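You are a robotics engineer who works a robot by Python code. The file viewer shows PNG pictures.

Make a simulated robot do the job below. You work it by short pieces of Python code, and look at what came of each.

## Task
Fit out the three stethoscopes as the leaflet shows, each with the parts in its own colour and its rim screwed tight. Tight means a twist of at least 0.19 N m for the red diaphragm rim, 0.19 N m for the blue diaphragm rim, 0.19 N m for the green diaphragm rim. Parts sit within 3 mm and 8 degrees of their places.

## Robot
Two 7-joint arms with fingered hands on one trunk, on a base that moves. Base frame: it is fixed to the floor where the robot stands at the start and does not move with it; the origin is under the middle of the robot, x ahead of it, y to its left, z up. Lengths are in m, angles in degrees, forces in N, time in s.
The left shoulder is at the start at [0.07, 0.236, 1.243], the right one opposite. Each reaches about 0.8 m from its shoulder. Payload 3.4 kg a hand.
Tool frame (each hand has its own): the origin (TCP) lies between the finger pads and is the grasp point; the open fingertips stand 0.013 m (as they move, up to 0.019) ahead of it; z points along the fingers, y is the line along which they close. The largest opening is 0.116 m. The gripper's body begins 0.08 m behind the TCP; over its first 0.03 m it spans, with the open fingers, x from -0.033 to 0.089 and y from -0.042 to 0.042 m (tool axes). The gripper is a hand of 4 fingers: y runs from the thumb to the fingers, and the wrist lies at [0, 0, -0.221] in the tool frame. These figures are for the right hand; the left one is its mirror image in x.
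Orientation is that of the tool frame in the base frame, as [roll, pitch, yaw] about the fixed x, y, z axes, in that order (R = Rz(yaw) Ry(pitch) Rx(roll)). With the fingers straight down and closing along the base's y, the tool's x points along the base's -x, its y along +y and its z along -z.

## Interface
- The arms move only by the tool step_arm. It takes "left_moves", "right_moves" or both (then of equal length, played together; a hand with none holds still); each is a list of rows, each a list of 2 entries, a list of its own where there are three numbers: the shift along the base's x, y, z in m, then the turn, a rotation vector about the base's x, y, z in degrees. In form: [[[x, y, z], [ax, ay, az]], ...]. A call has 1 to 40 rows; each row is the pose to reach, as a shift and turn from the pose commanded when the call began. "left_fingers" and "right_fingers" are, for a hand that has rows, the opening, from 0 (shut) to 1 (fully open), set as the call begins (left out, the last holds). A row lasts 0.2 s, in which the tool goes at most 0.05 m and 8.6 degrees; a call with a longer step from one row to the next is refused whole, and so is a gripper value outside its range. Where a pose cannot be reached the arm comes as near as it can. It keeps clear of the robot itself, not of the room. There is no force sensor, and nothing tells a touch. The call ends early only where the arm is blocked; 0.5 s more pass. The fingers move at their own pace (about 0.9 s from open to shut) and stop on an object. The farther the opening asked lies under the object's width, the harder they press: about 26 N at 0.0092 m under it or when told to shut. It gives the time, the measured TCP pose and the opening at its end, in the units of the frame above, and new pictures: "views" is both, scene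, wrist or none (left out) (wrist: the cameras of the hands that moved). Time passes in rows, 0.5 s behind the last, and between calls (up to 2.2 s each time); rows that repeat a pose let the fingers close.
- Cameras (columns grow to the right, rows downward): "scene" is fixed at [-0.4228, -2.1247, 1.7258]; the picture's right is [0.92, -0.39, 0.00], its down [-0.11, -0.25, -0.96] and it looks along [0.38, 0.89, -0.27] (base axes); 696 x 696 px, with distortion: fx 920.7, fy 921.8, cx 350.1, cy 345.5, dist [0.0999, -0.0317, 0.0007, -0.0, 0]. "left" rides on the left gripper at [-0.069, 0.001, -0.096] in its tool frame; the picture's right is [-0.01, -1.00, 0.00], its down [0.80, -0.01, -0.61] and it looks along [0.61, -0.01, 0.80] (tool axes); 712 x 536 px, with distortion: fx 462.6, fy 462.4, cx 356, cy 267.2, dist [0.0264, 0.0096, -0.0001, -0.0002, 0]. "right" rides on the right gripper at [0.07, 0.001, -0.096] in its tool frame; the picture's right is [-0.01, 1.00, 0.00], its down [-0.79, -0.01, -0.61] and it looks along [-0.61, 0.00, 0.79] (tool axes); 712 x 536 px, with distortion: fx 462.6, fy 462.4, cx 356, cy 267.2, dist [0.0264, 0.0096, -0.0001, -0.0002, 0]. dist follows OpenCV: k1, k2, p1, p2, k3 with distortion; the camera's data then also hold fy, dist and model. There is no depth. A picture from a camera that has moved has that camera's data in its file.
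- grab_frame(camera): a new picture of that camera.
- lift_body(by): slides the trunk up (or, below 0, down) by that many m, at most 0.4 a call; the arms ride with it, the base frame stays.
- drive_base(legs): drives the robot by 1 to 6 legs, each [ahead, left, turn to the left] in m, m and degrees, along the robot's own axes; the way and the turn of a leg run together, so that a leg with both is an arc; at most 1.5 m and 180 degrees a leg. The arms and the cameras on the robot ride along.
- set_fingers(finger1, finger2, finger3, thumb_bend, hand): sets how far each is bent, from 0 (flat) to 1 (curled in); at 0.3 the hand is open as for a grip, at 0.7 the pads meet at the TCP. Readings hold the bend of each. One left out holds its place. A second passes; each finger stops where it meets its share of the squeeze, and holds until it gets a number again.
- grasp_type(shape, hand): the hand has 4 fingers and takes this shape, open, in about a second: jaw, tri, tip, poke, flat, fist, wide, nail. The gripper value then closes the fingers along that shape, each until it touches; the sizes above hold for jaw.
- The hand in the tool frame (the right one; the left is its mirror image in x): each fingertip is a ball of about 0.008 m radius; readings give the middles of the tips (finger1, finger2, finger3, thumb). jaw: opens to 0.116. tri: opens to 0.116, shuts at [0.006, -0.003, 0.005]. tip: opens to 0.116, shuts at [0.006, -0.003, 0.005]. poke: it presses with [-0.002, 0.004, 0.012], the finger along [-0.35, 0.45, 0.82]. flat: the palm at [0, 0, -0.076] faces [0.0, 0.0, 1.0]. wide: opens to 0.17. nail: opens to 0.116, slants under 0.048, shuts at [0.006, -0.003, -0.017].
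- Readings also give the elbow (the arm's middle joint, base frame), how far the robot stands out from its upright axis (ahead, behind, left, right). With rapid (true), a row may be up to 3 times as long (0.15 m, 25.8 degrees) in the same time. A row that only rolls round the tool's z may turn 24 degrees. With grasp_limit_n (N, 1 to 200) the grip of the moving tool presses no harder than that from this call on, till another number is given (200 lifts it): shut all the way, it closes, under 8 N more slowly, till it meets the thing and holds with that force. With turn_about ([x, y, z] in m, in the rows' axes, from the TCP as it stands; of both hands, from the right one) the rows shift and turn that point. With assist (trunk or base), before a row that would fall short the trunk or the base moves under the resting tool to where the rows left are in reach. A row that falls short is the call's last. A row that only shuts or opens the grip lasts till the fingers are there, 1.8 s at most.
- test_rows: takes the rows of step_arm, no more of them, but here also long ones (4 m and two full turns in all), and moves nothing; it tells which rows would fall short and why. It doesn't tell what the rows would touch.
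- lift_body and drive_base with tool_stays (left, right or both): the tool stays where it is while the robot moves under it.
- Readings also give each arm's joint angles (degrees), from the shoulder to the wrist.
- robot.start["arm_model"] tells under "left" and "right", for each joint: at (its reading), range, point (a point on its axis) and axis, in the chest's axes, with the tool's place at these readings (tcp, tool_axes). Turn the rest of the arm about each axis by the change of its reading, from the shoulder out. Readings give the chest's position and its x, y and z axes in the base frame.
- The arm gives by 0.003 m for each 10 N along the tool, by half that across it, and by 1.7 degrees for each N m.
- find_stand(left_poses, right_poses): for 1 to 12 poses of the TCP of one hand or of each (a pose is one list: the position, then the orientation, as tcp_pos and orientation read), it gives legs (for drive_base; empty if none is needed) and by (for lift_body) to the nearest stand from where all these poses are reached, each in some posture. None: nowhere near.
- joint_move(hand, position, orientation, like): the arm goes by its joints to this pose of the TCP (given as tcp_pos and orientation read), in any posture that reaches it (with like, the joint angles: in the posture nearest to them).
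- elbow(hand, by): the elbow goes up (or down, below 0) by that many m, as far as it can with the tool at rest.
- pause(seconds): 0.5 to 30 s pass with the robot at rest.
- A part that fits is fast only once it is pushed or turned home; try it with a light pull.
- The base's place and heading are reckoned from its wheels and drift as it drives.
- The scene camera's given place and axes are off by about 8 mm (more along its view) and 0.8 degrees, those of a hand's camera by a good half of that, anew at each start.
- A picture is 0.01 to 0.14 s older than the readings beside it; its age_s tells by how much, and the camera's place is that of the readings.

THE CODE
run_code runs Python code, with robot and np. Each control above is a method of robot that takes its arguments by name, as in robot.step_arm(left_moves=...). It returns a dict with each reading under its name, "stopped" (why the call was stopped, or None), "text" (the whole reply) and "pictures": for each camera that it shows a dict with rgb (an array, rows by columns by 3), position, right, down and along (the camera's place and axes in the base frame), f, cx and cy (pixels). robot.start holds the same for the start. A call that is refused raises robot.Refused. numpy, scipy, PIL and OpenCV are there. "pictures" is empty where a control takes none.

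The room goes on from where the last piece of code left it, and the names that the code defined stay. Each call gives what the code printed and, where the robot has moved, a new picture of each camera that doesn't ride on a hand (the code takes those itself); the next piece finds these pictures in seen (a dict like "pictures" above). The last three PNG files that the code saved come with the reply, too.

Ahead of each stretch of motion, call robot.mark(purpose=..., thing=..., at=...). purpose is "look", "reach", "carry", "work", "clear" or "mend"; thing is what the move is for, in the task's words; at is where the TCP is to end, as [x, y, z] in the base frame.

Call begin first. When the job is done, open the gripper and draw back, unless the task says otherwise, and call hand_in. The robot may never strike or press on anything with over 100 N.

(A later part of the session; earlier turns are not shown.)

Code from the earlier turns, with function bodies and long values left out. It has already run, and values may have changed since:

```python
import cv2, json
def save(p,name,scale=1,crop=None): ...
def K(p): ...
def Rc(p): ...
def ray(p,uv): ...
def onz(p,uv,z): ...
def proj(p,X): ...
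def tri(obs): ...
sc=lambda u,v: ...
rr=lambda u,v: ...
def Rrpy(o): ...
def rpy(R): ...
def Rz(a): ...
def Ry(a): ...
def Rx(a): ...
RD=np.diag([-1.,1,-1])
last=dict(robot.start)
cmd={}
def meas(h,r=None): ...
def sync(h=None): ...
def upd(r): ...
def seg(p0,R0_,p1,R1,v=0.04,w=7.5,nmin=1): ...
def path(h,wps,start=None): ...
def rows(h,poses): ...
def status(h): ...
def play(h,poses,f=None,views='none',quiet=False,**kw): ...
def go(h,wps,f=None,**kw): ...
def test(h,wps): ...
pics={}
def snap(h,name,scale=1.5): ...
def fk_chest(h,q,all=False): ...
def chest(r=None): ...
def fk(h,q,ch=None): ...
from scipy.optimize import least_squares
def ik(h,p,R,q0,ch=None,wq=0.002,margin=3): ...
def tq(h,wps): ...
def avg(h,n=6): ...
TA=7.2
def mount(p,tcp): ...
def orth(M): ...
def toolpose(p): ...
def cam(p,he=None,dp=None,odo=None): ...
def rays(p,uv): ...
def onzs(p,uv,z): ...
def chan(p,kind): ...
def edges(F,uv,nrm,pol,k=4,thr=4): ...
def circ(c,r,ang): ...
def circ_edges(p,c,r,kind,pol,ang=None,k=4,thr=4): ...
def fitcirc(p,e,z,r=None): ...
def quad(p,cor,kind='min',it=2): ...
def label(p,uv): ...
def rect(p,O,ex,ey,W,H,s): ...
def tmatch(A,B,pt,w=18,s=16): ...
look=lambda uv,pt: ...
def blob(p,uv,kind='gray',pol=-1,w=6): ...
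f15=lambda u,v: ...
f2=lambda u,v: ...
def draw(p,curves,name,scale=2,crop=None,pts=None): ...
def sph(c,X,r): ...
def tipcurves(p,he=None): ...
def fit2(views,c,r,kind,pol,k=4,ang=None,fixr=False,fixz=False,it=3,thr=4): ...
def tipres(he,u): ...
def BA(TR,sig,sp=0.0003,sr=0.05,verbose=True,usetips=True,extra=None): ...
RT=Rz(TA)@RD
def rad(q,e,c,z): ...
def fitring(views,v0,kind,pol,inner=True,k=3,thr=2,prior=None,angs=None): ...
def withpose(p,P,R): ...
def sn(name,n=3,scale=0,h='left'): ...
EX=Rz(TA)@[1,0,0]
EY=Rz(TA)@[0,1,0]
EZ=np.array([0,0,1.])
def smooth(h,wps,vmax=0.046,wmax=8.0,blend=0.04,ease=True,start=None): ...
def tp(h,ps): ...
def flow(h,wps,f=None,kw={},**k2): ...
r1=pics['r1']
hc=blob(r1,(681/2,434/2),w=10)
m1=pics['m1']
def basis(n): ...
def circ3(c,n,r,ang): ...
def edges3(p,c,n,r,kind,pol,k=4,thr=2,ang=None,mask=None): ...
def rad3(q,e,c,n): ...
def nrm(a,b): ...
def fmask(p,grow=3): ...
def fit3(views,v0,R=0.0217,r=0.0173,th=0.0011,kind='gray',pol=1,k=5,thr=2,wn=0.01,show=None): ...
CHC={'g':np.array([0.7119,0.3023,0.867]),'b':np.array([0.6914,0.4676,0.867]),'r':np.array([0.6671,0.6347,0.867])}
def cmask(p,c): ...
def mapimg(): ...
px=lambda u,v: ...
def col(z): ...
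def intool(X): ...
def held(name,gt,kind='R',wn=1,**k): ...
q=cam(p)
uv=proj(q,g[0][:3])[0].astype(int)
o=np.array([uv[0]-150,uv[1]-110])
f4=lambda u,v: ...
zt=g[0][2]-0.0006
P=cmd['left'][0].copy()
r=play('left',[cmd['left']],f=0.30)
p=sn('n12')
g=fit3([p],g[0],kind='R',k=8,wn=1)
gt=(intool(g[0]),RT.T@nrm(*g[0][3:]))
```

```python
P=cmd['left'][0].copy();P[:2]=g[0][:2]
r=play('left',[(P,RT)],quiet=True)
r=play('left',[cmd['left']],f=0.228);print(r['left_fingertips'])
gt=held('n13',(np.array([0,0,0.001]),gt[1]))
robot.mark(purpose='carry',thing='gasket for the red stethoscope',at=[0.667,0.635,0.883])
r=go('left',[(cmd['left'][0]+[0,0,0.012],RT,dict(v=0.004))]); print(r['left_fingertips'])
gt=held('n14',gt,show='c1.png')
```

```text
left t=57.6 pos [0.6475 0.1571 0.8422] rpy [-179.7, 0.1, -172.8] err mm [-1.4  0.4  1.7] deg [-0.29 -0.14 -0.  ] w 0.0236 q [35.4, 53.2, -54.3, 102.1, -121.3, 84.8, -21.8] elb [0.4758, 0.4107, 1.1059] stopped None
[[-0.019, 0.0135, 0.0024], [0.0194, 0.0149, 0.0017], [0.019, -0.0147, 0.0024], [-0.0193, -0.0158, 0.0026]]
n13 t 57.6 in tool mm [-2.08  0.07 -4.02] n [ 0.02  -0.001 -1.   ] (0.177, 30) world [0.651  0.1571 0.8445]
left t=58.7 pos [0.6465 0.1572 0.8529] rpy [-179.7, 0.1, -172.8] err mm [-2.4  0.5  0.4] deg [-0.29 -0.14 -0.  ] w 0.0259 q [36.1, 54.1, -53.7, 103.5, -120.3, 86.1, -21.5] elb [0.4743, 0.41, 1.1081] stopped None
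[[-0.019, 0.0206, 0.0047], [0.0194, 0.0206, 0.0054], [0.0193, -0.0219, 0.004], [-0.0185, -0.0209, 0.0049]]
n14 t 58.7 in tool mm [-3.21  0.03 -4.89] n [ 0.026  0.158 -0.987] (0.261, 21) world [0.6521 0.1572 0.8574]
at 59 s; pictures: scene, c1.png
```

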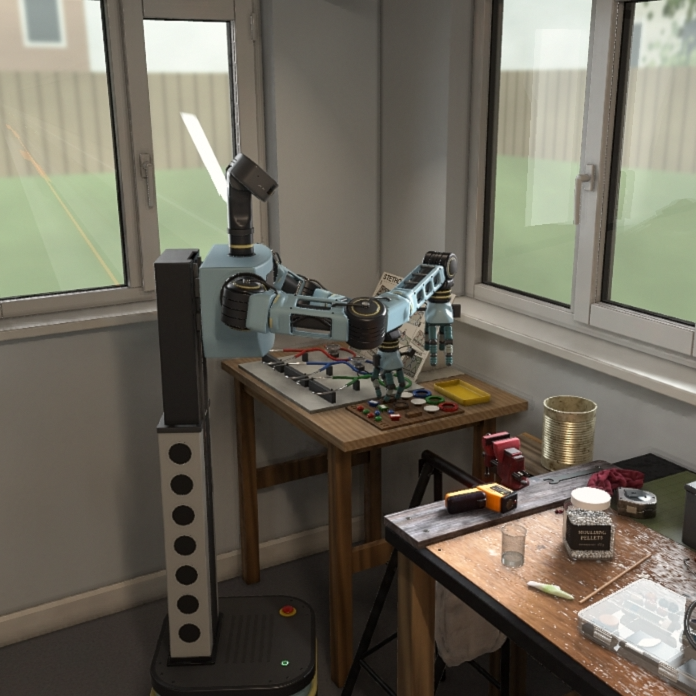

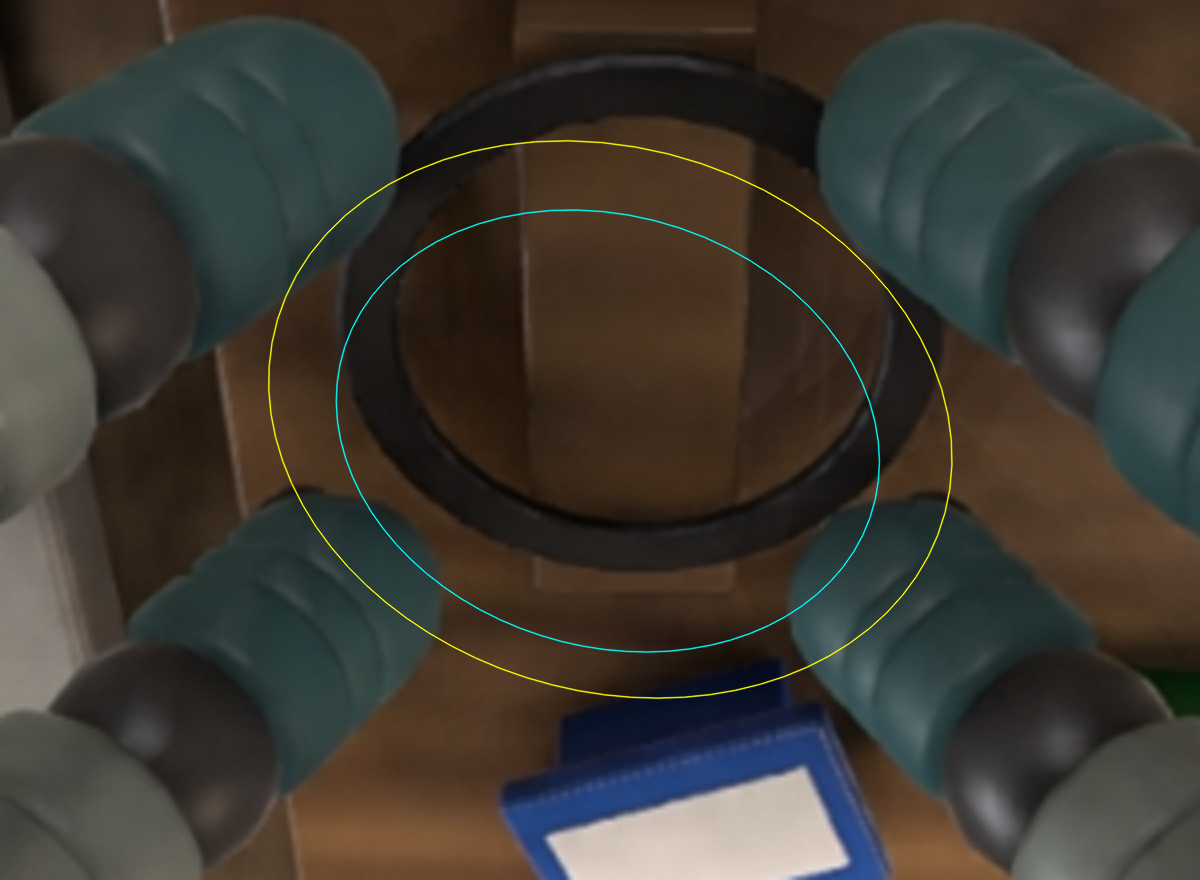

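```python
ims=[cv2.resize(np.clip(pics[k]['rgb'][120:380,170:520]*1.8,0,255).astype(np.uint8),None,fx=2.3,fy=2.3,interpolation=cv2.INTER_CUBIC) for k in ('n12','n13','n10','b4')]
save(np.vstack([np.hstack(ims[:2]),np.hstack(ims[2:])]),'c1.png')
for k in ('n9','n10','n11','n12','n13','n14'): print(k,pics[k]['tips'].ravel(),pics[k]['read'][0]-pics[k]['cmd'][0])
g=fit3([pics['n14']],np.r_[0.651,0.155,0.839,0,0],kind='R',k=8,wn=300);print(g)
```

```text
n9 [-0.0189  0.0285  0.0048  0.0195  0.0283  0.0043  0.0197 -0.0286  0.0053 -0.0191 -0.0289  0.0041] [-0.0024 -0.0002  0.0021]
n10 [-0.0186  0.0227  0.0051  0.0189  0.0235  0.0048  0.019  -0.0218  0.0059 -0.019  -0.0226  0.0052] [-0.0022 -0.0001  0.002 ]
n11 [-0.0195  0.0206  0.0045  0.0186  0.0212  0.0054  0.0191 -0.0204  0.005  -0.0191 -0.0206  0.0038] [-0.0023  0.0001  0.0026]
n12 [-0.0189  0.0245  0.0054  0.0191  0.0249  0.0042  0.0185 -0.0256  0.0051 -0.019  -0.0257  0.005 ] [-0.0038  0.0011  0.0021]
n13 [-0.019   0.0135  0.0024  0.0194  0.0149  0.0017  0.019  -0.0147  0.0024 -0.0193 -0.0158  0.0026] [-0.0025 -0.0006  0.0018]
n14 [-0.019   0.0206  0.0047  0.0194  0.0206  0.0054  0.0193 -0.0219  0.004  -0.0185 -0.0209  0.0049] [-0.0027  0.0005  0.0025]
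(array([ 0.6496,  0.1547,  0.8401,  0.    , -0.    ]), 0.084, 141)
at 59 s; pictures: c1.png
```

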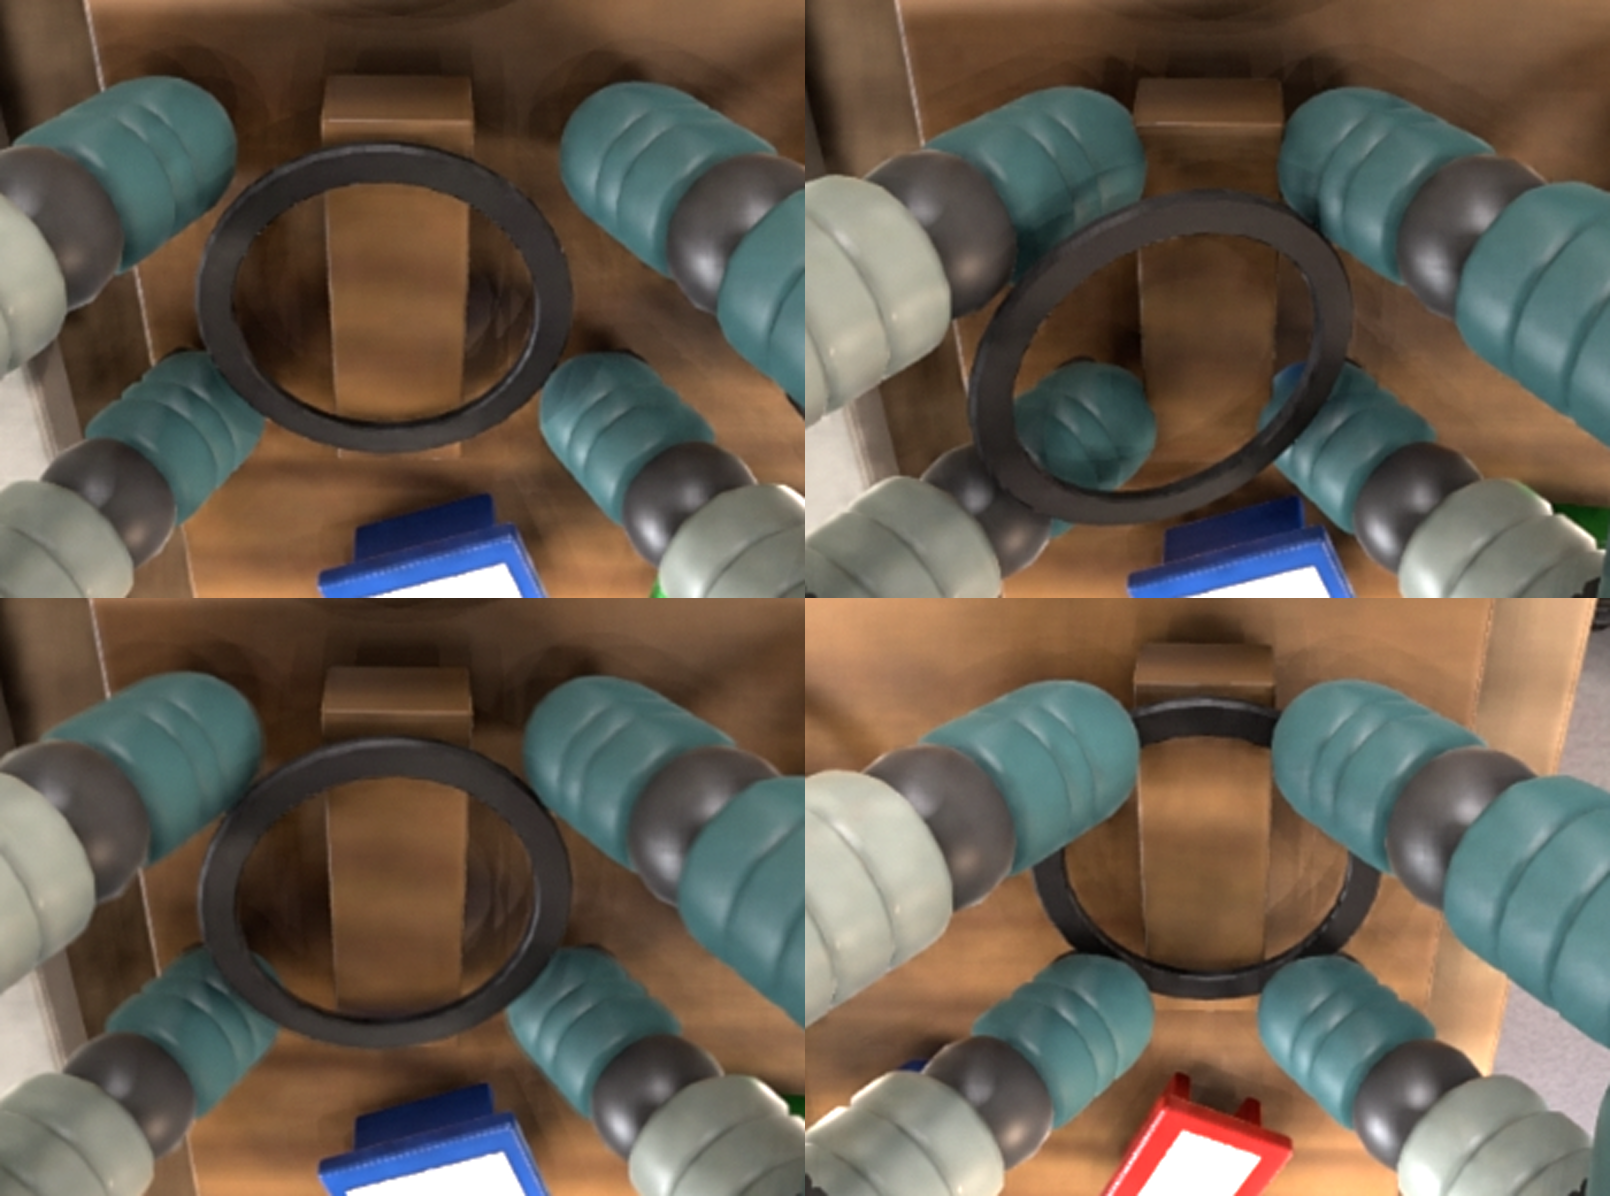

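```python
c=g[0][:3].copy(); c[2]=0.8391
tgt=c+0.019*EX+0.0045*EZ
robot.mark(purpose='mend',thing='gasket for the red stethoscope',at=list(tgt))
P=cmd['left'][0]
r=play('left',[(P+[0.004,0,0.003],RT),(tgt+[-0.005,0,0.012],RT),(tgt+[0,0,0.008],RT),(tgt+[0,0,0.003],RT),(tgt,RT)],f=0.45);print(r['left_fingertips'])
p=sn('n15'); g=fit3([p],np.r_[c,0,0],kind='R',k=6,wn=300,show='c1.png');print(g,intool(g[0]))
```

```text
left t=60.1 pos [0.6646 0.1561 0.8442] rpy [-179.7, 0.1, -172.8] err mm [-3.9 -1.   0.6] deg [-0.29 -0.14 -0.  ] w 0.0517 q [37.6, 51.6, -54.1, 97.7, -120.6, 85.3, -24.7] elb [0.4824, 0.4, 1.1044] stopped None
[[-0.0191, 0.0339, 0.0047], [0.019, 0.0341, 0.0051], [0.0199, -0.034, 0.0041], [-0.0193, -0.034, 0.0054]]
(array([ 0.6504,  0.1554,  0.8398, -0.0001, -0.0001]), 0.063, 165) [0.0181 0.0006 0.0038]
at 60 s; pictures: scene, c1.png
```

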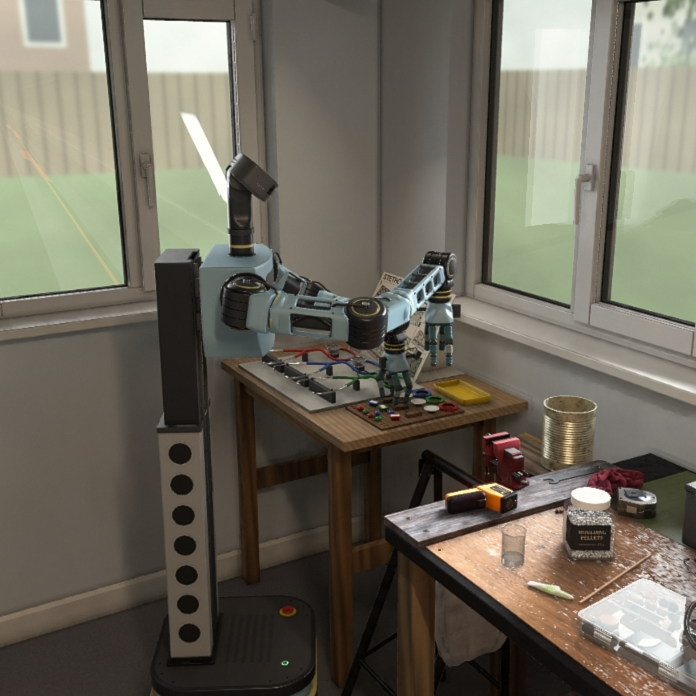

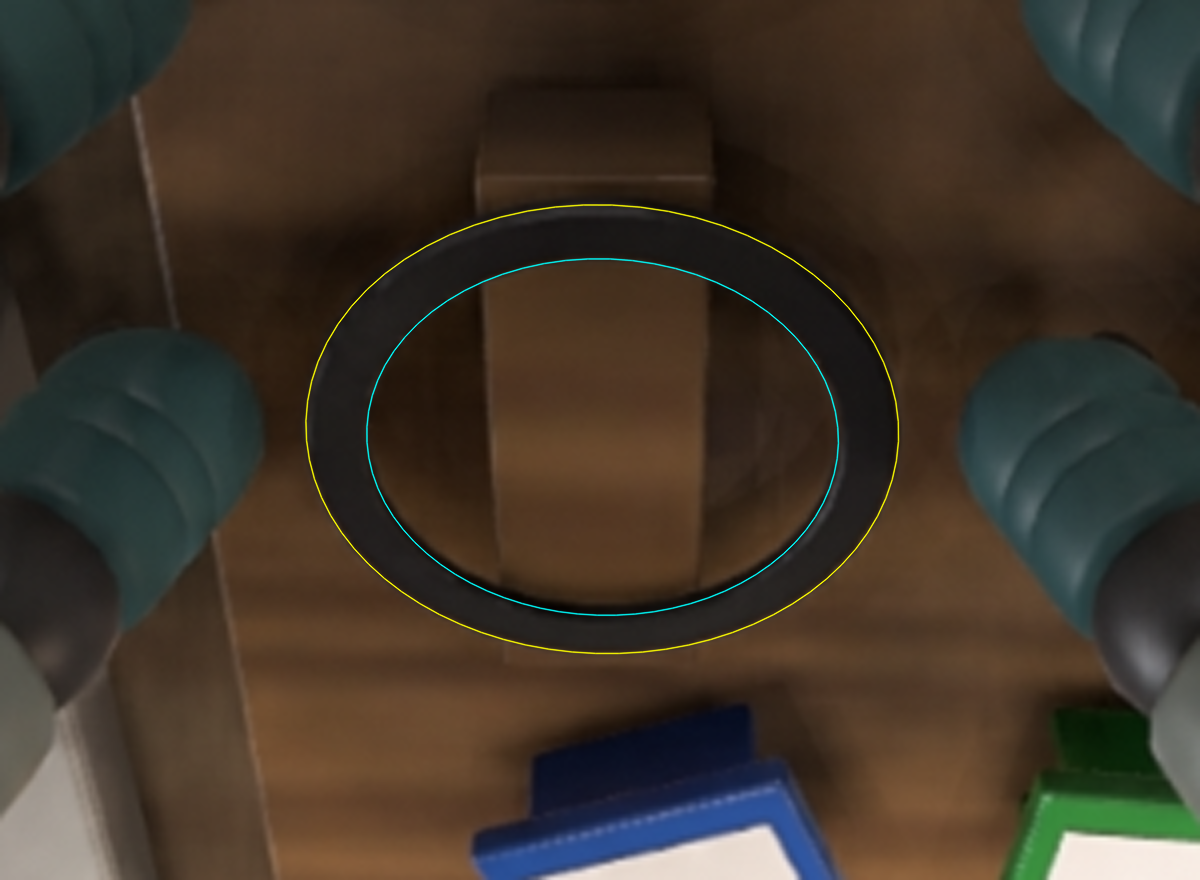

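```python
def trim(X,want): # move so that world point X comes to tool coords want
    P,R=cmd['left']; return play('left',[(np.array(X)[:3]-R@np.array(want),R)],quiet=True)
trim(g[0],[0.019,0,0.0047])
p=sn('n16'); g=fit3([p],g[0],kind='R',k=4,wn=300);print(g,intool(g[0]))
gt=(intool(g[0]),np.array([0,0,-1.]))
if abs(gt[0][2]-0.0045)<0.0007:
    r=play('left',[cmd['left']],f=0.345,grasp_limit_n=2);print(r['left_fingertips'])
    gt=held('n17',gt)
    robot.mark(purpose='carry',thing='gasket for the red stethoscope',at=[0.68,0.635,0.875])
    r=go('left',[(cmd['left'][0]+[0,0,0.006],RT,dict(v=0.003))]); print(r['left_fingertips'])
    gt=held('n18',gt)
    r=go('left',[(cmd['left'][0]+[0,0,0.008],RT,dict(v=0.002))]); print(r['left_fingertips'])
    gt=held('n19',gt,show='c1.png')
```

```text
(array([ 0.6512,  0.1559,  0.8409, -0.0001, -0.0003]), 0.07, 163) [0.0182 0.0004 0.0036]
at 60 s; pictures: scene
```

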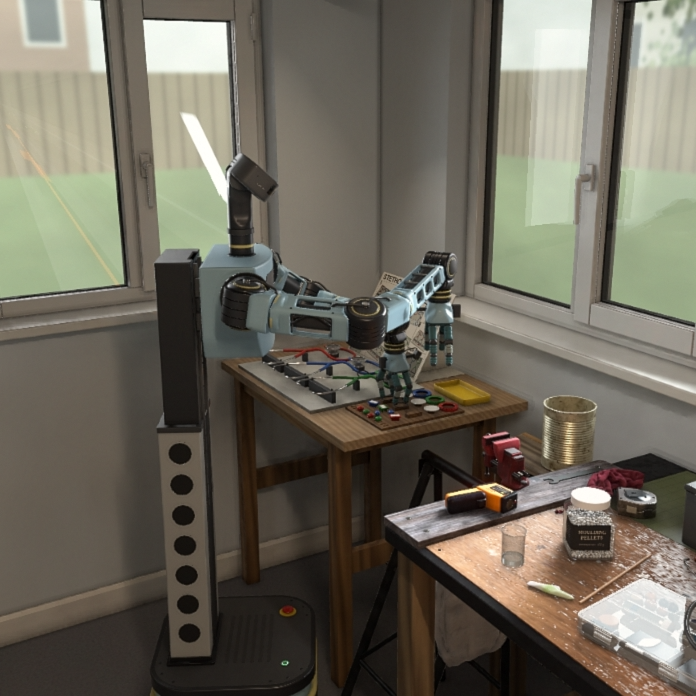

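```python
play('left',[(cmd['left'][0]+0.0008*EX+0.0004*EY+0.0014*EZ,RT)],quiet=True)
p=sn('n16'); g=fit3([p],g[0],kind='R',k=4,wn=300);print(g,intool(g[0]))
gt=(intool(g[0]),np.array([0,0,-1.]))
if abs(gt[0][2]-0.0046)<0.0007:
    r=play('left',[cmd['left']],f=0.345,grasp_limit_n=2);print(r['left_fingertips'])
    gt=held('n17',gt)
    robot.mark(purpose='carry',thing='gasket for the red stethoscope',at=[0.68,0.635,0.875])
    r=go('left',[(cmd['left'][0]+[0,0,0.006],RT,dict(v=0.003))]); print(r['left_fingertips'])
    gt=held('n18',gt)
    r=go('left',[(cmd['left'][0]+[0,0,0.008],RT,dict(v=0.002))]); print(r['left_fingertips'])
    gt=held('n19',gt,show='c1.png')
```

```text
(array([ 0.6503,  0.1548,  0.8402, -0.0001, -0.0005]), 0.075, 172) [ 0.02   -0.001   0.0057]
at 61 s; pictures: scene
```

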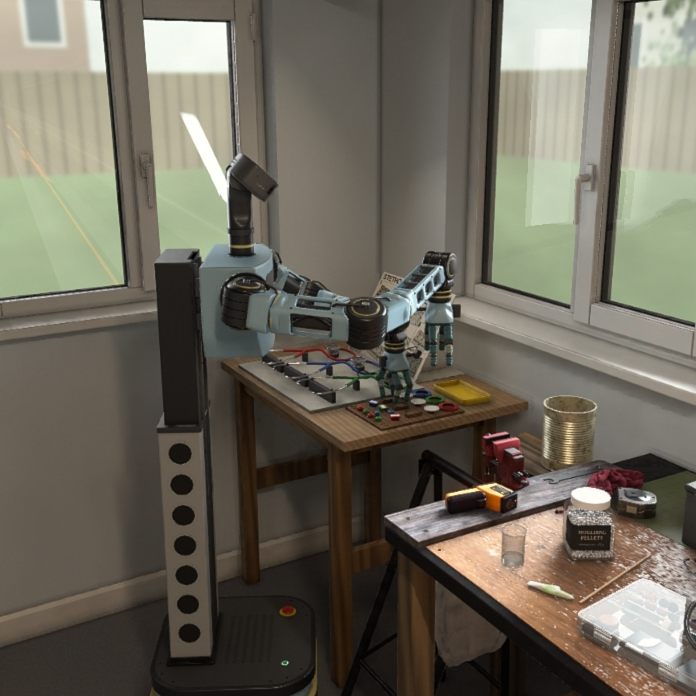

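```python
p=sn('n16'); g=fit3([p],g[0],kind='R',k=4,wn=300);print(g,intool(g[0]),last['time_s'])
def trim(X,want,n=2):
    P,R=cmd['left']; return play('left',[(np.array(X)[:3]-R@np.array(want),R)]*n,quiet=True)
trim(g[0],[0.019,0,0.0046])
p=sn('n16'); g=fit3([p],g[0],kind='R',k=4,wn=300);print(g,intool(g[0]),last['time_s'])
```

```text
(array([ 0.6503,  0.1548,  0.8403, -0.0002, -0.0006]), 0.07, 174) [ 0.02   -0.001   0.0057] 60.9
(array([ 0.6508,  0.1552,  0.8403, -0.0002, -0.0008]), 0.058, 169) [0.0184 0.0004 0.0046] 61.8
at 62 s; pictures: scene
```

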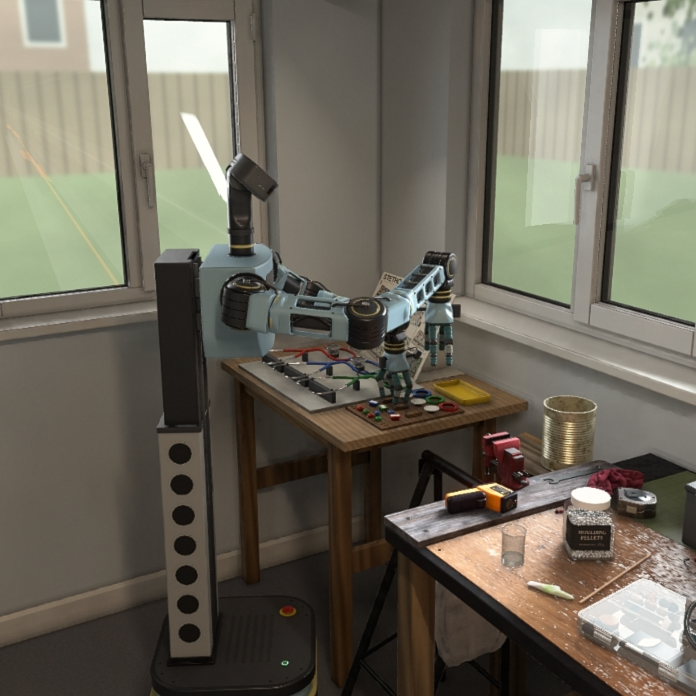

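```python
def sn(name,n=1,scale=0,h='left'):
    p=avg(h,n); p['tcp']=meas(h); p['tips']=np.array(last[h+'_fingertips']); p['read']=toolpose(p); p['cmd']=cmd[h]; p['q']=last[h+'_joint angles']
    p=withpose(p,*cmd[h]); pics[name]=p
    if scale: save(p,name+'.png',scale)
    return p
gt=(intool(g[0]),np.array([0,0,-1.]))
r=play('left',[cmd['left']],f=0.345,grasp_limit_n=2);print(r['left_fingertips'])
gt=held('n17',gt)
robot.mark(purpose='carry',thing='gasket for the red stethoscope',at=[0.68,0.635,0.875])
r=go('left',[(cmd['left'][0]+[0,0,0.006],RT,dict(v=0.003))]); print(r['left_fingertips'])
gt=held('n18',gt)
r=go('left',[(cmd['left'][0]+[0,0,0.008],RT,dict(v=0.002))]); print(r['left_fingertips'])
gt=held('n19',gt,show='c1.png')
```

```text
left t=62.9 pos [0.666  0.1573 0.8449] rpy [-179.7, 0.1, -172.9] err mm [-3.2  0.2  0. ] deg [-0.29 -0.14 -0.1 ] w 0.0404 q [37.7, 51.6, -54.1, 97.7, -120.6, 85.3, -24.8] elb [0.4816, 0.4021, 1.1068] stopped None
[[-0.0194, 0.0279, 0.0044], [0.0191, 0.0292, 0.0058], [0.0189, -0.0294, 0.0054], [-0.0186, -0.0277, 0.005]]
n17 t 62.9 in tool mm [18.5  -0.03  4.29] n [ 0.004 -0.008 -1.   ] (0.062, 146) world [0.6508 0.1548 0.8406]
left t=63.7 pos [0.6651 0.1569 0.8507] rpy [-179.7, 0.1, -172.9] err mm [-4.1 -0.2 -0.2] deg [-0.29 -0.14 -0.1 ] w 0.041 q [38.1, 52.0, -53.8, 98.6, -120.1, 86.1, -24.5] elb [0.4821, 0.404, 1.1071] stopped None
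[[-0.0195, 0.0287, 0.0051], [0.0191, 0.0292, 0.0058], [0.0189, -0.0294, 0.0054], [-0.0186, -0.0277, 0.005]]
n18 t 63.7 in tool mm [18.46  0.08  4.1 ] n [ 0.007 -0.025 -1.   ] (0.079, 155) world [0.6508 0.1549 0.8468]
left t=64.9 pos [0.6661 0.1572 0.8601] rpy [-179.7, 0.1, -172.9] err mm [-3.1  0.1  1.2] deg [-0.29 -0.14 -0.1 ] w 0.0409 q [38.6, 52.5, -53.3, 99.5, -119.4, 87.2, -24.2] elb [0.4829, 0.4035, 1.1126] stopped None
[[-0.0195, 0.0287, 0.0051], [0.0192, 0.0276, 0.0059], [0.0194, -0.0276, 0.0049], [-0.0186, -0.0277, 0.005]]
n19 t 64.9 in tool mm [18.4  -0.01  3.88] n [ 0.008 -0.027 -1.   ] (0.075, 148) world [0.6509 0.1548 0.855 ]
at 65 s; pictures: scene, c1.png
```

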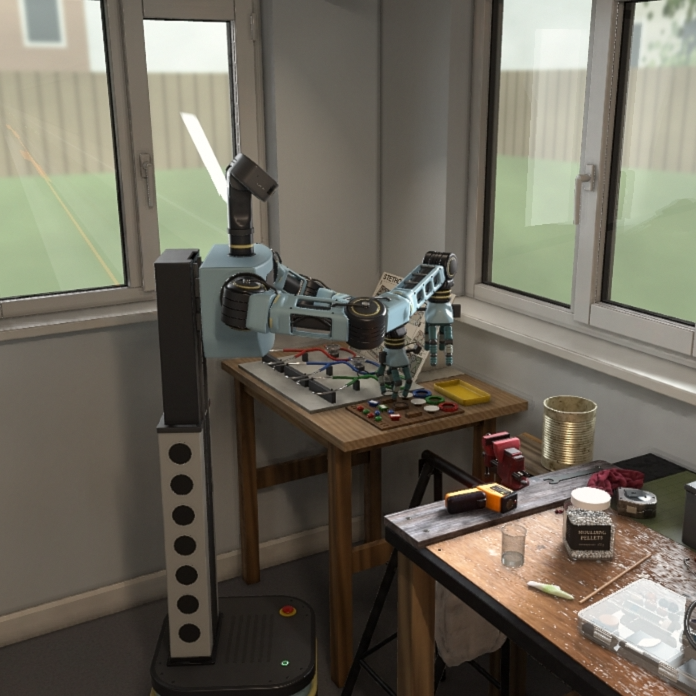

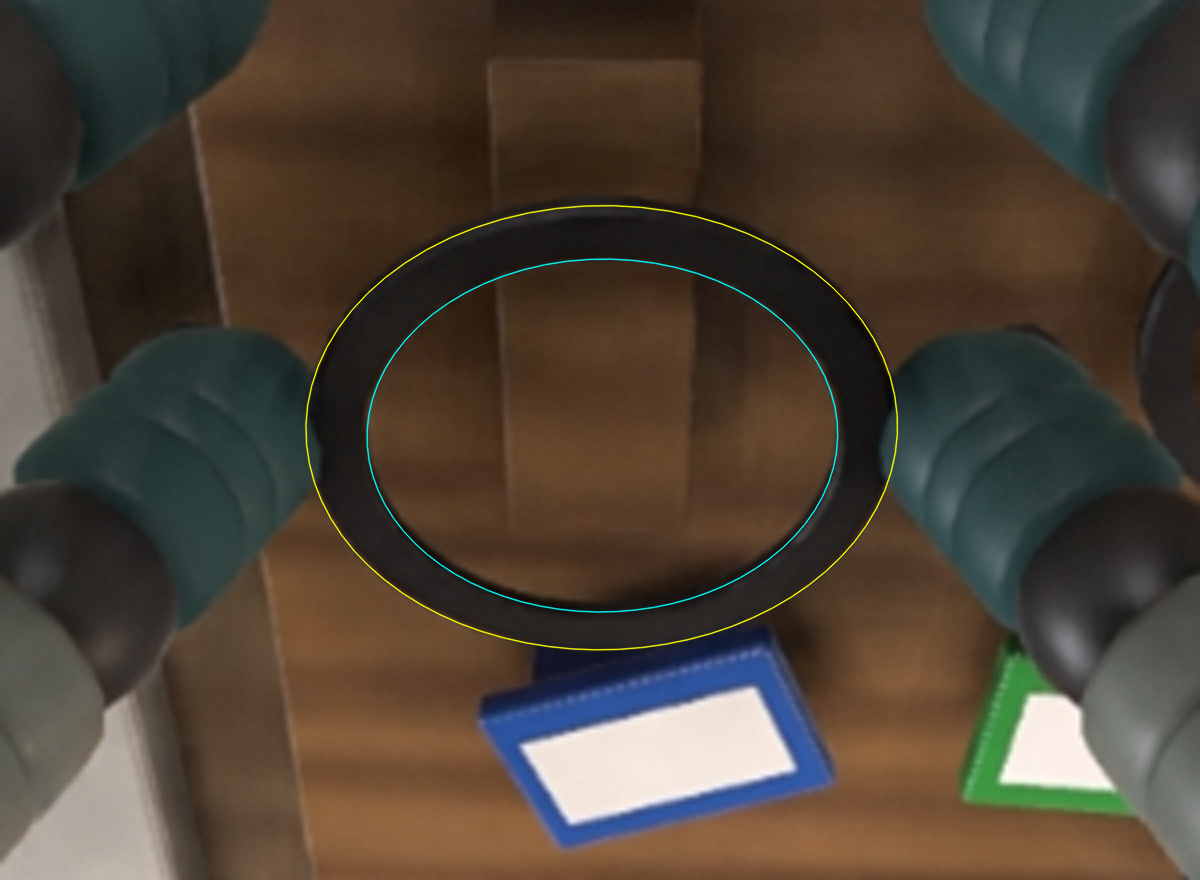

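```python
RTt=Rz(TA)@Ry(-28)@RD
def tcpfor(X,R,t): return np.array(X)[:3]-R@np.array(t)
ht=np.array([0.0184,0,0.0032])
Xh=CHC['r']-0.0025*EX+(0.0112+0.018)*EZ
Rm=Rz(TA)@Ry(-8)@RD
w=[(tcpfor((0.652,0.20,0.905),Rz(TA)@Ry(-2)@RD,ht),Rz(TA)@Ry(-2)@RD),(tcpfor((0.662,0.42,0.915),Rm,ht),Rm),(tcpfor(Xh+[0,-0.04,0.012],Rz(TA)@Ry(-25)@RD,ht),Rz(TA)@Ry(-25)@RD),(tcpfor(Xh,RTt,ht),RTt)]
r=flow('left',w)
gt=held('r2',(ht,gt[1]),kind='gray',k=8)
p=pics['r2'];n=RTt@gt[1];X=cmd['left'][0]+RTt@gt[0]
draw(p,[proj(cam(p),circ3(X,n,0.0217,np.arange(0,361,5))),proj(cam(p),circ(CHC['r'],0.0223,np.arange(0,361,5)))],'c1.png',4,(200,150,500,400))
```

```text
left t=68.0 pos [0.6785 0.6365 0.9088] rpy [-179.6, 28.0, -172.7] err mm [-0.7  0.3  1.1] deg [-0.35 -0.04 -0.09] w 0.0407 q [44.4, 109.0, -90.2, 80.2, -51.0, 23.9, -110.7] elb [0.3462, 0.5243, 1.2874] stopped None
r2 t 68.0 in tool mm [18.48  0.19  2.55] n [-0.004 -0.072 -0.997] (0.089, 140) world [0.6642 0.6345 0.8967]
at 68 s; pictures: scene, c1.png
```

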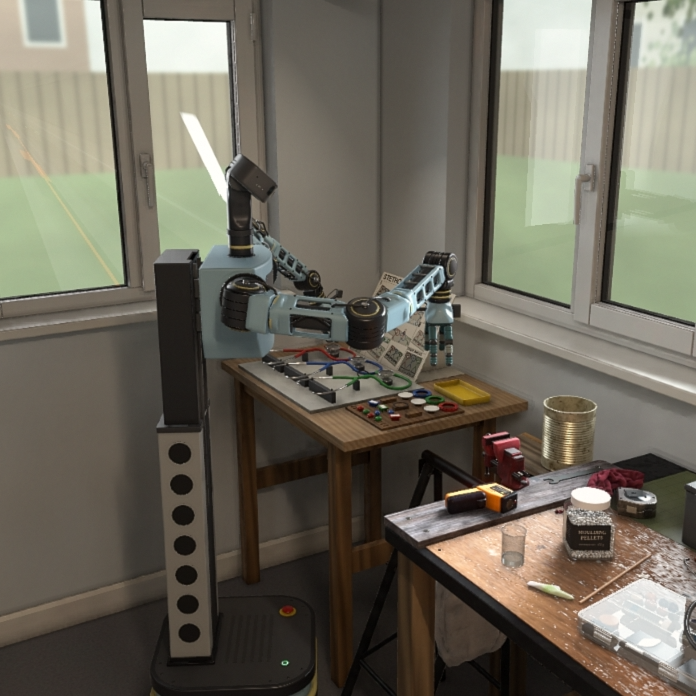

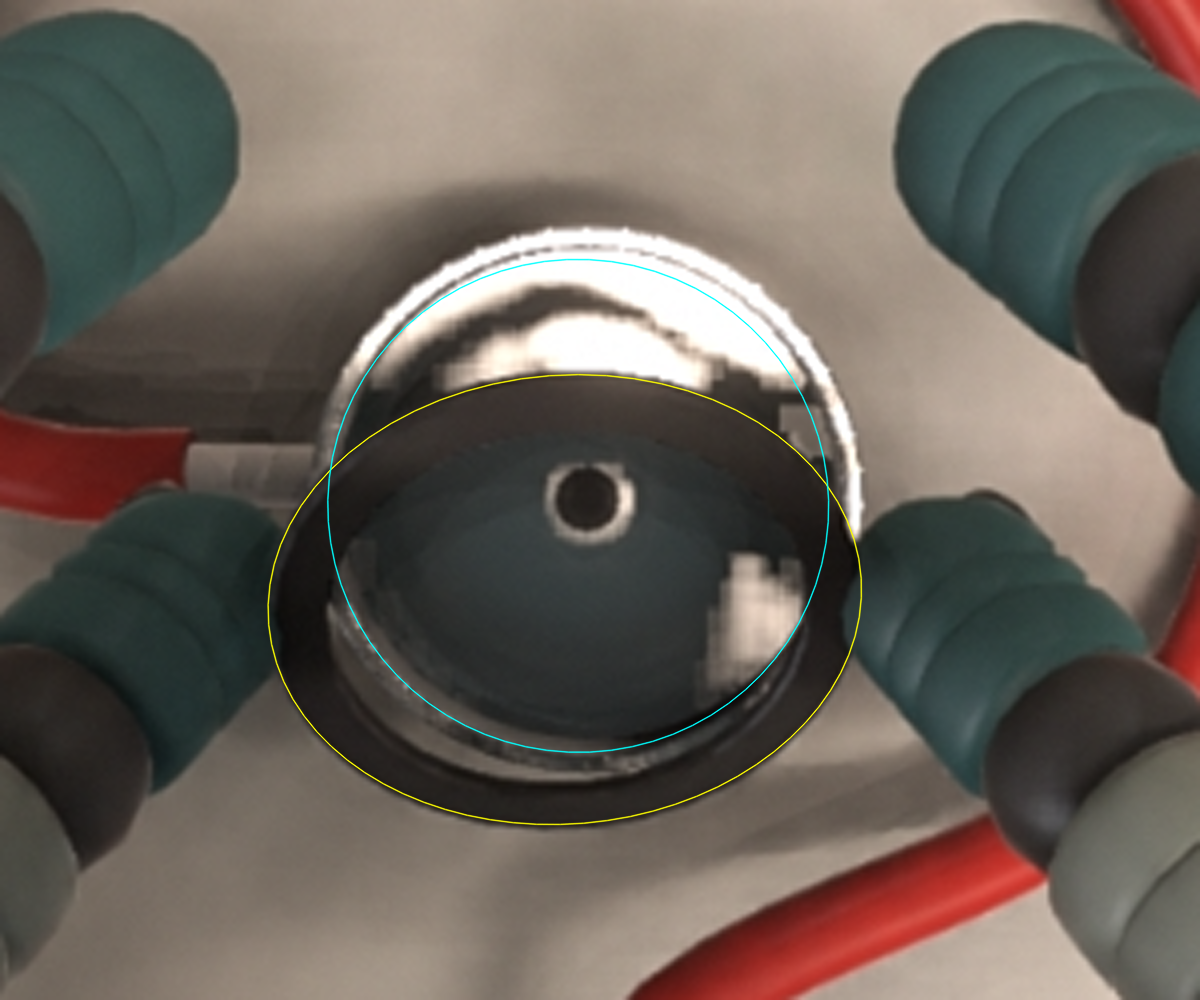

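```python
r2=pics['r2']
def hole(p,uv,rpx):
    F=chan(p,'gray');uv=np.array(uv,float)
    for it in range(3):
        a=np.radians(np.arange(0,360,12.));n=np.c_[np.cos(a),np.sin(a)]
        e,ok=edges(F,uv+rpx*n,n,1,3,1.5);e=e[ok]
        (x,y),(w,h),_=cv2.fitEllipse(e.astype(np.float32));uv=np.array([x,y]);rpx=(w+h)/4
    return uv,max(w,h)
h2,d2=hole(r2,(200+586/4-.4,150+498/4-.4),8);h1,d1=hole(r1,hc,7);print(h1,d1,h2,d2)
print('cmd',tri([(cam(r1),h1),(cam(r2),h2)]))
rd=lambda p:withpose(p,*p['read'])
print('read',tri([(cam(rd(r1)),h1),(cam(rd(r2)),h2)]),r1['read'][0]-r1['cmd'][0],r2['read'][0]-r2['cmd'][0])
for p,h,kind,pol,ang in [(r1,h1,'gray',0,np.arange(100,261,3)),(r2,h2,'gray',-1,np.arange(-85,40,3))]:
    for z in (0.866,0.868):
        c=onz(cam(p),h,z);e=circ_edges(cam(p),c+[0,0,0.0035],0.0243,kind,pol,ang,3,2); print(z,c,np.median(rad(cam(p),e,c,z+0.0035)),fitcirc(cam(p),e,z+0.0035))
for u in [(133.52,106.52),(629.48,111.36)]:
    h,d=hole(m1,u,9);c=onz(cam(m1),h,0.8665);e=circ_edges(cam(m1),c+[0,0,0.0035],0.0243,'gray',0,np.arange(100,261,3),3,2);print(c,np.median(rad(cam(m1),e,c,0.870)),fitcirc(cam(m1),e,0.870))
```

```text
[340.2706 216.8318] 14.649616241455078 [346.3281 274.3999] 15.995185852050781
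cmd (array([0.6686, 0.6344, 0.8696]), [array([0.9, 0. ]), array([-1., -0.])])
read (array([0.6635, 0.6336, 0.863 ]), [array([-1.8, -0.1]), array([2. , 0.1])]) [-0.001  -0.0013  0.0001] [-0.0038  0.0006  0.0016]
0.866 [0.6665 0.6346 0.866 ] 0.023318043266590444 (array([0.6669, 0.635 , 0.8695]), np.float64(0.023766164750001074), np.float64(0.18128785823894045))
0.868 [0.6677 0.6347 0.868 ] 0.02373913809506757 (array([0.6695, 0.6341, 0.8715]), np.float64(0.025012386395385094), np.float64(0.2713273031883685))
0.866 [0.668  0.6341 0.866 ] 0.024153631776333902 (array([0.6684, 0.634 , 0.8695]), np.float64(0.023908562709769238), np.float64(0.07043914879776084))
0.868 [0.6684 0.6341 0.868 ] 0.023857348543061194 (array([0.6687, 0.634 , 0.8715]), np.float64(0.023608109582195485), np.float64(0.06785892844689799))
[0.6911 0.4678 0.8665] 0.024424644614688722 (array([0.6916, 0.4678, 0.87  ]), np.float64(0.02471650414644159), np.float64(0.10823637358448046))
[0.7118 0.302  0.8665] 0.02425080334609582 (array([0.7117, 0.3023, 0.87  ]), np.float64(0.0240950296005682), np.float64(0.09261216973303552))
at 68 s; pictures: none, as the robot has not moved
```

```python
def seatpose(C,R,gt,lift=0.0008,r=0.0217):
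    n=R@gt[1]; n=n/np.linalg.norm(n); t=np.arccos(n[2]); d=np.array([n[0],n[1],0]);d/=np.linalg.norm(d)
    X=np.array(C)+d*(r*(1-np.cos(t))-0.0001)+EZ*(lift+0.0005+r*np.sin(t))
    return X-R@gt[0]
C=onz(cam(r2),h2,0.8665)
RTt=Rz(TA)@Ry(-32)@RD
gp=(gt[0]+[0,0,-0.0004],gt[1])
P=seatpose(C,RTt,gp,0.0008+0.0035)
r=play('left',[((cmd['left'][0]*0.4+P*0.6),Rz(TA)@Ry(-30.5)@RD),(P,RTt),(P,RTt)])
gt=held('r3',gp,kind='gray',k=5)
p=pics['r3'];h3,d3=hole(p,proj(cam(p),C)[0],9);C3=onz(cam(p),h3,0.8665);print(C,C3,d3)
e=circ_edges(cam(p),C3+[0,0,0.0035],0.0243,'gray',-1,np.arange(-70,40,3),3,2);print(np.median(rad(cam(p),e,C3,0.870)))
n=RTt@gt[1];X=cmd['left'][0]+RTt@gt[0]
draw(p,[proj(cam(p),circ3(X,n,0.0217,np.arange(0,361,5))),proj(cam(p),circ(C3+[0,0,.0035],0.0243,np.arange(0,361,5)))],'c1.png',5,(220,180,470,400))
print(seatpose(C3,RTt,gt)-cmd['left'][0])
```

```text
left t=69.0 pos [0.6768 0.6363 0.8952] rpy [-179.7, 31.9, -172.8] err mm [-2.7  1.4  0.8] deg [-0.27  0.07 -0.16] w 0.0404 q [48.7, 108.4, -96.8, 81.2, -46.3, 17.1, -116.3] elb [0.3416, 0.5295, 1.2811] stopped None
r3 t 69.0 in tool mm [18.72  0.35  3.29] n [-0.007 -0.082 -0.997] (0.098, 118) world [0.6654 0.6334 0.8817]
[0.6681 0.6341 0.8665] [0.6686 0.6334 0.8665] 17.729557037353516
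0.02406135224767001
[ 0.0001 -0.0009 -0.0024]
at 69 s; pictures: scene, c1.png
```

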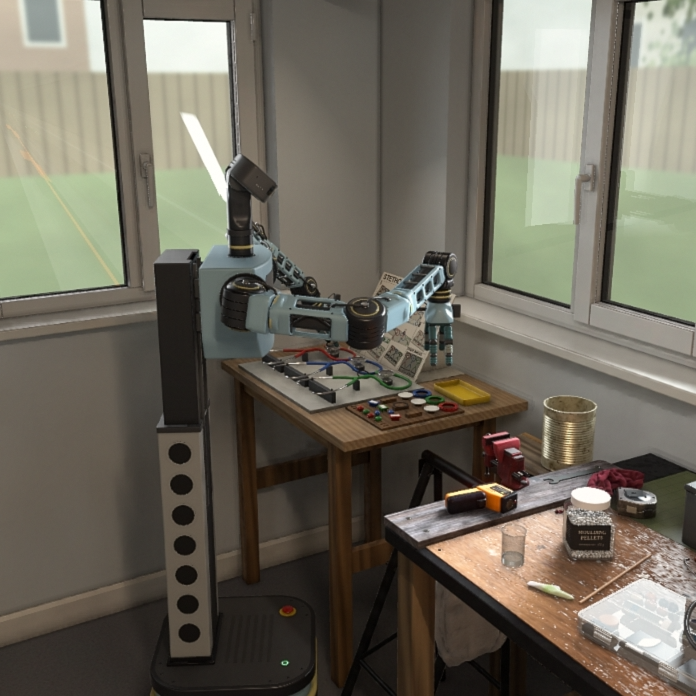

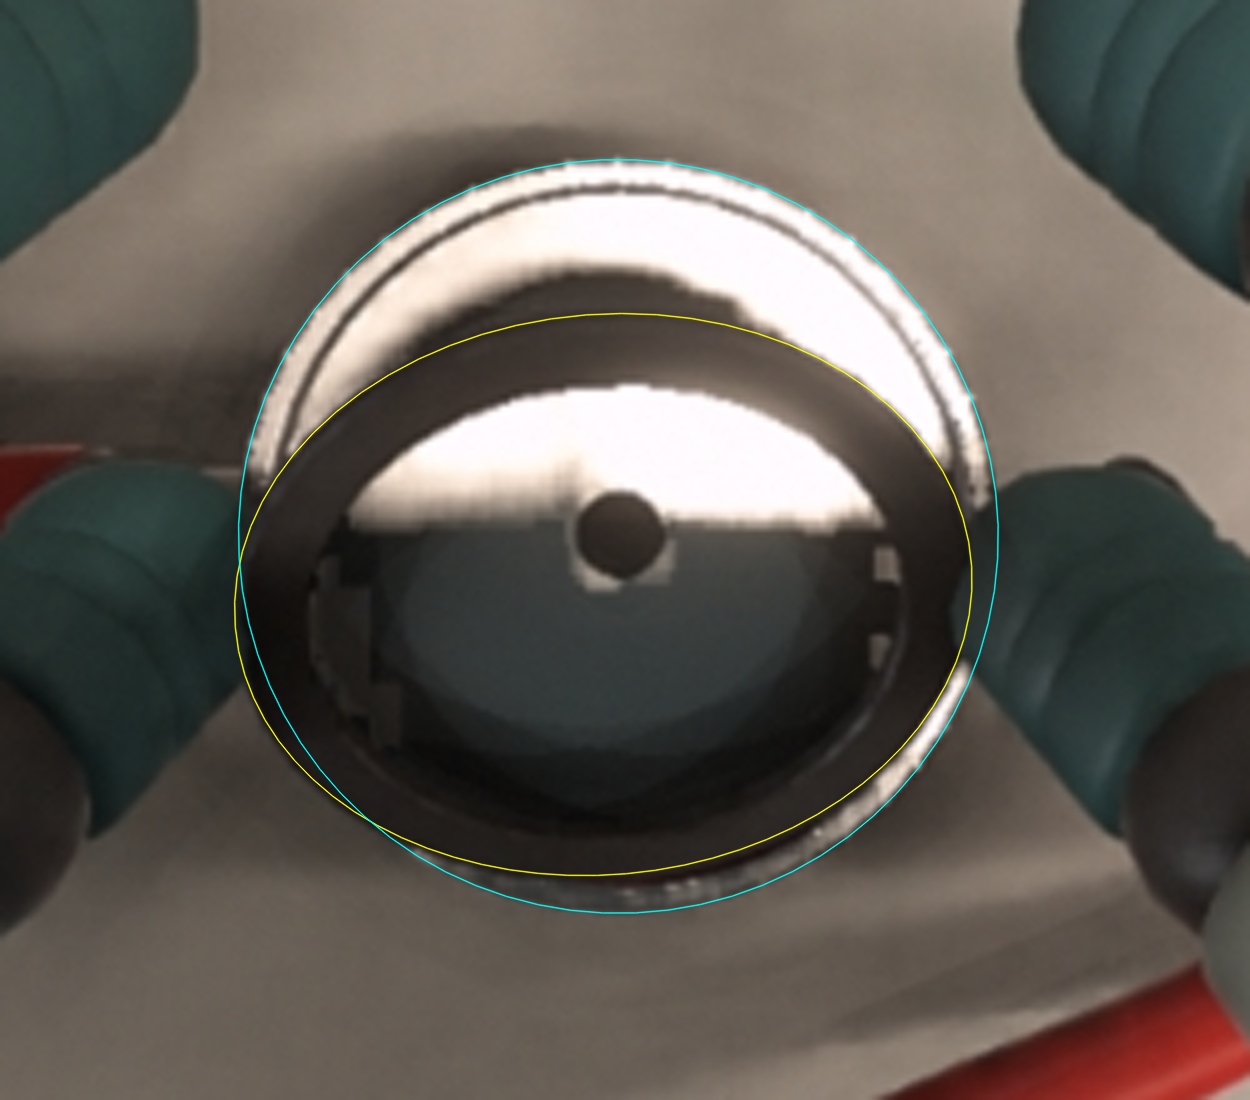

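```python
P=cmd['left'][0]+[0.0,-0.0009,-0.003]
r=play('left',[(P,RTt)]*2)
gt=held('r4',gt,kind='gray',k=4)
p=pics['r4'];h3,d3=hole(p,proj(cam(p),C3)[0],9);C4=onz(cam(p),h3,0.8665);print(C4,d3)
n=RTt@gt[1];X=cmd['left'][0]+RTt@gt[0]
draw(p,[proj(cam(p),circ3(X,n,0.0217,np.arange(0,361,5))),proj(cam(p),circ(C4+[0,0,.0035],0.0223,np.arange(0,361,5)))],'c1.png',5,(220,180,470,400))
print(seatpose(C4,RTt,gt)-cmd['left'][0],r['left_fingertips'])
```

```text
left t=69.6 pos [0.6784 0.635  0.8927] rpy [-179.7, 31.9, -172.8] err mm [-1.1  1.   1.3] deg [-0.27  0.07 -0.16] w 0.0404 q [48.9, 108.0, -97.1, 80.9, -46.1, 17.0, -116.5] elb [0.3443, 0.5284, 1.2761] stopped None
r4 t 69.6 in tool mm [18.6   0.37  3.17] n [-0.003 -0.083 -0.997] (0.098, 119) world [0.6655 0.6326 0.8789]
[0.6677 0.633  0.8665] 17.929574966430664
[-0.0008 -0.0005  0.0005] [[-0.0195, 0.0287, 0.0051], [0.0191, 0.0278, 0.0043], [0.0198, -0.0281, 0.0044], [-0.0189, -0.0281, 0.004]]
at 70 s; pictures: scene, c1.png
```

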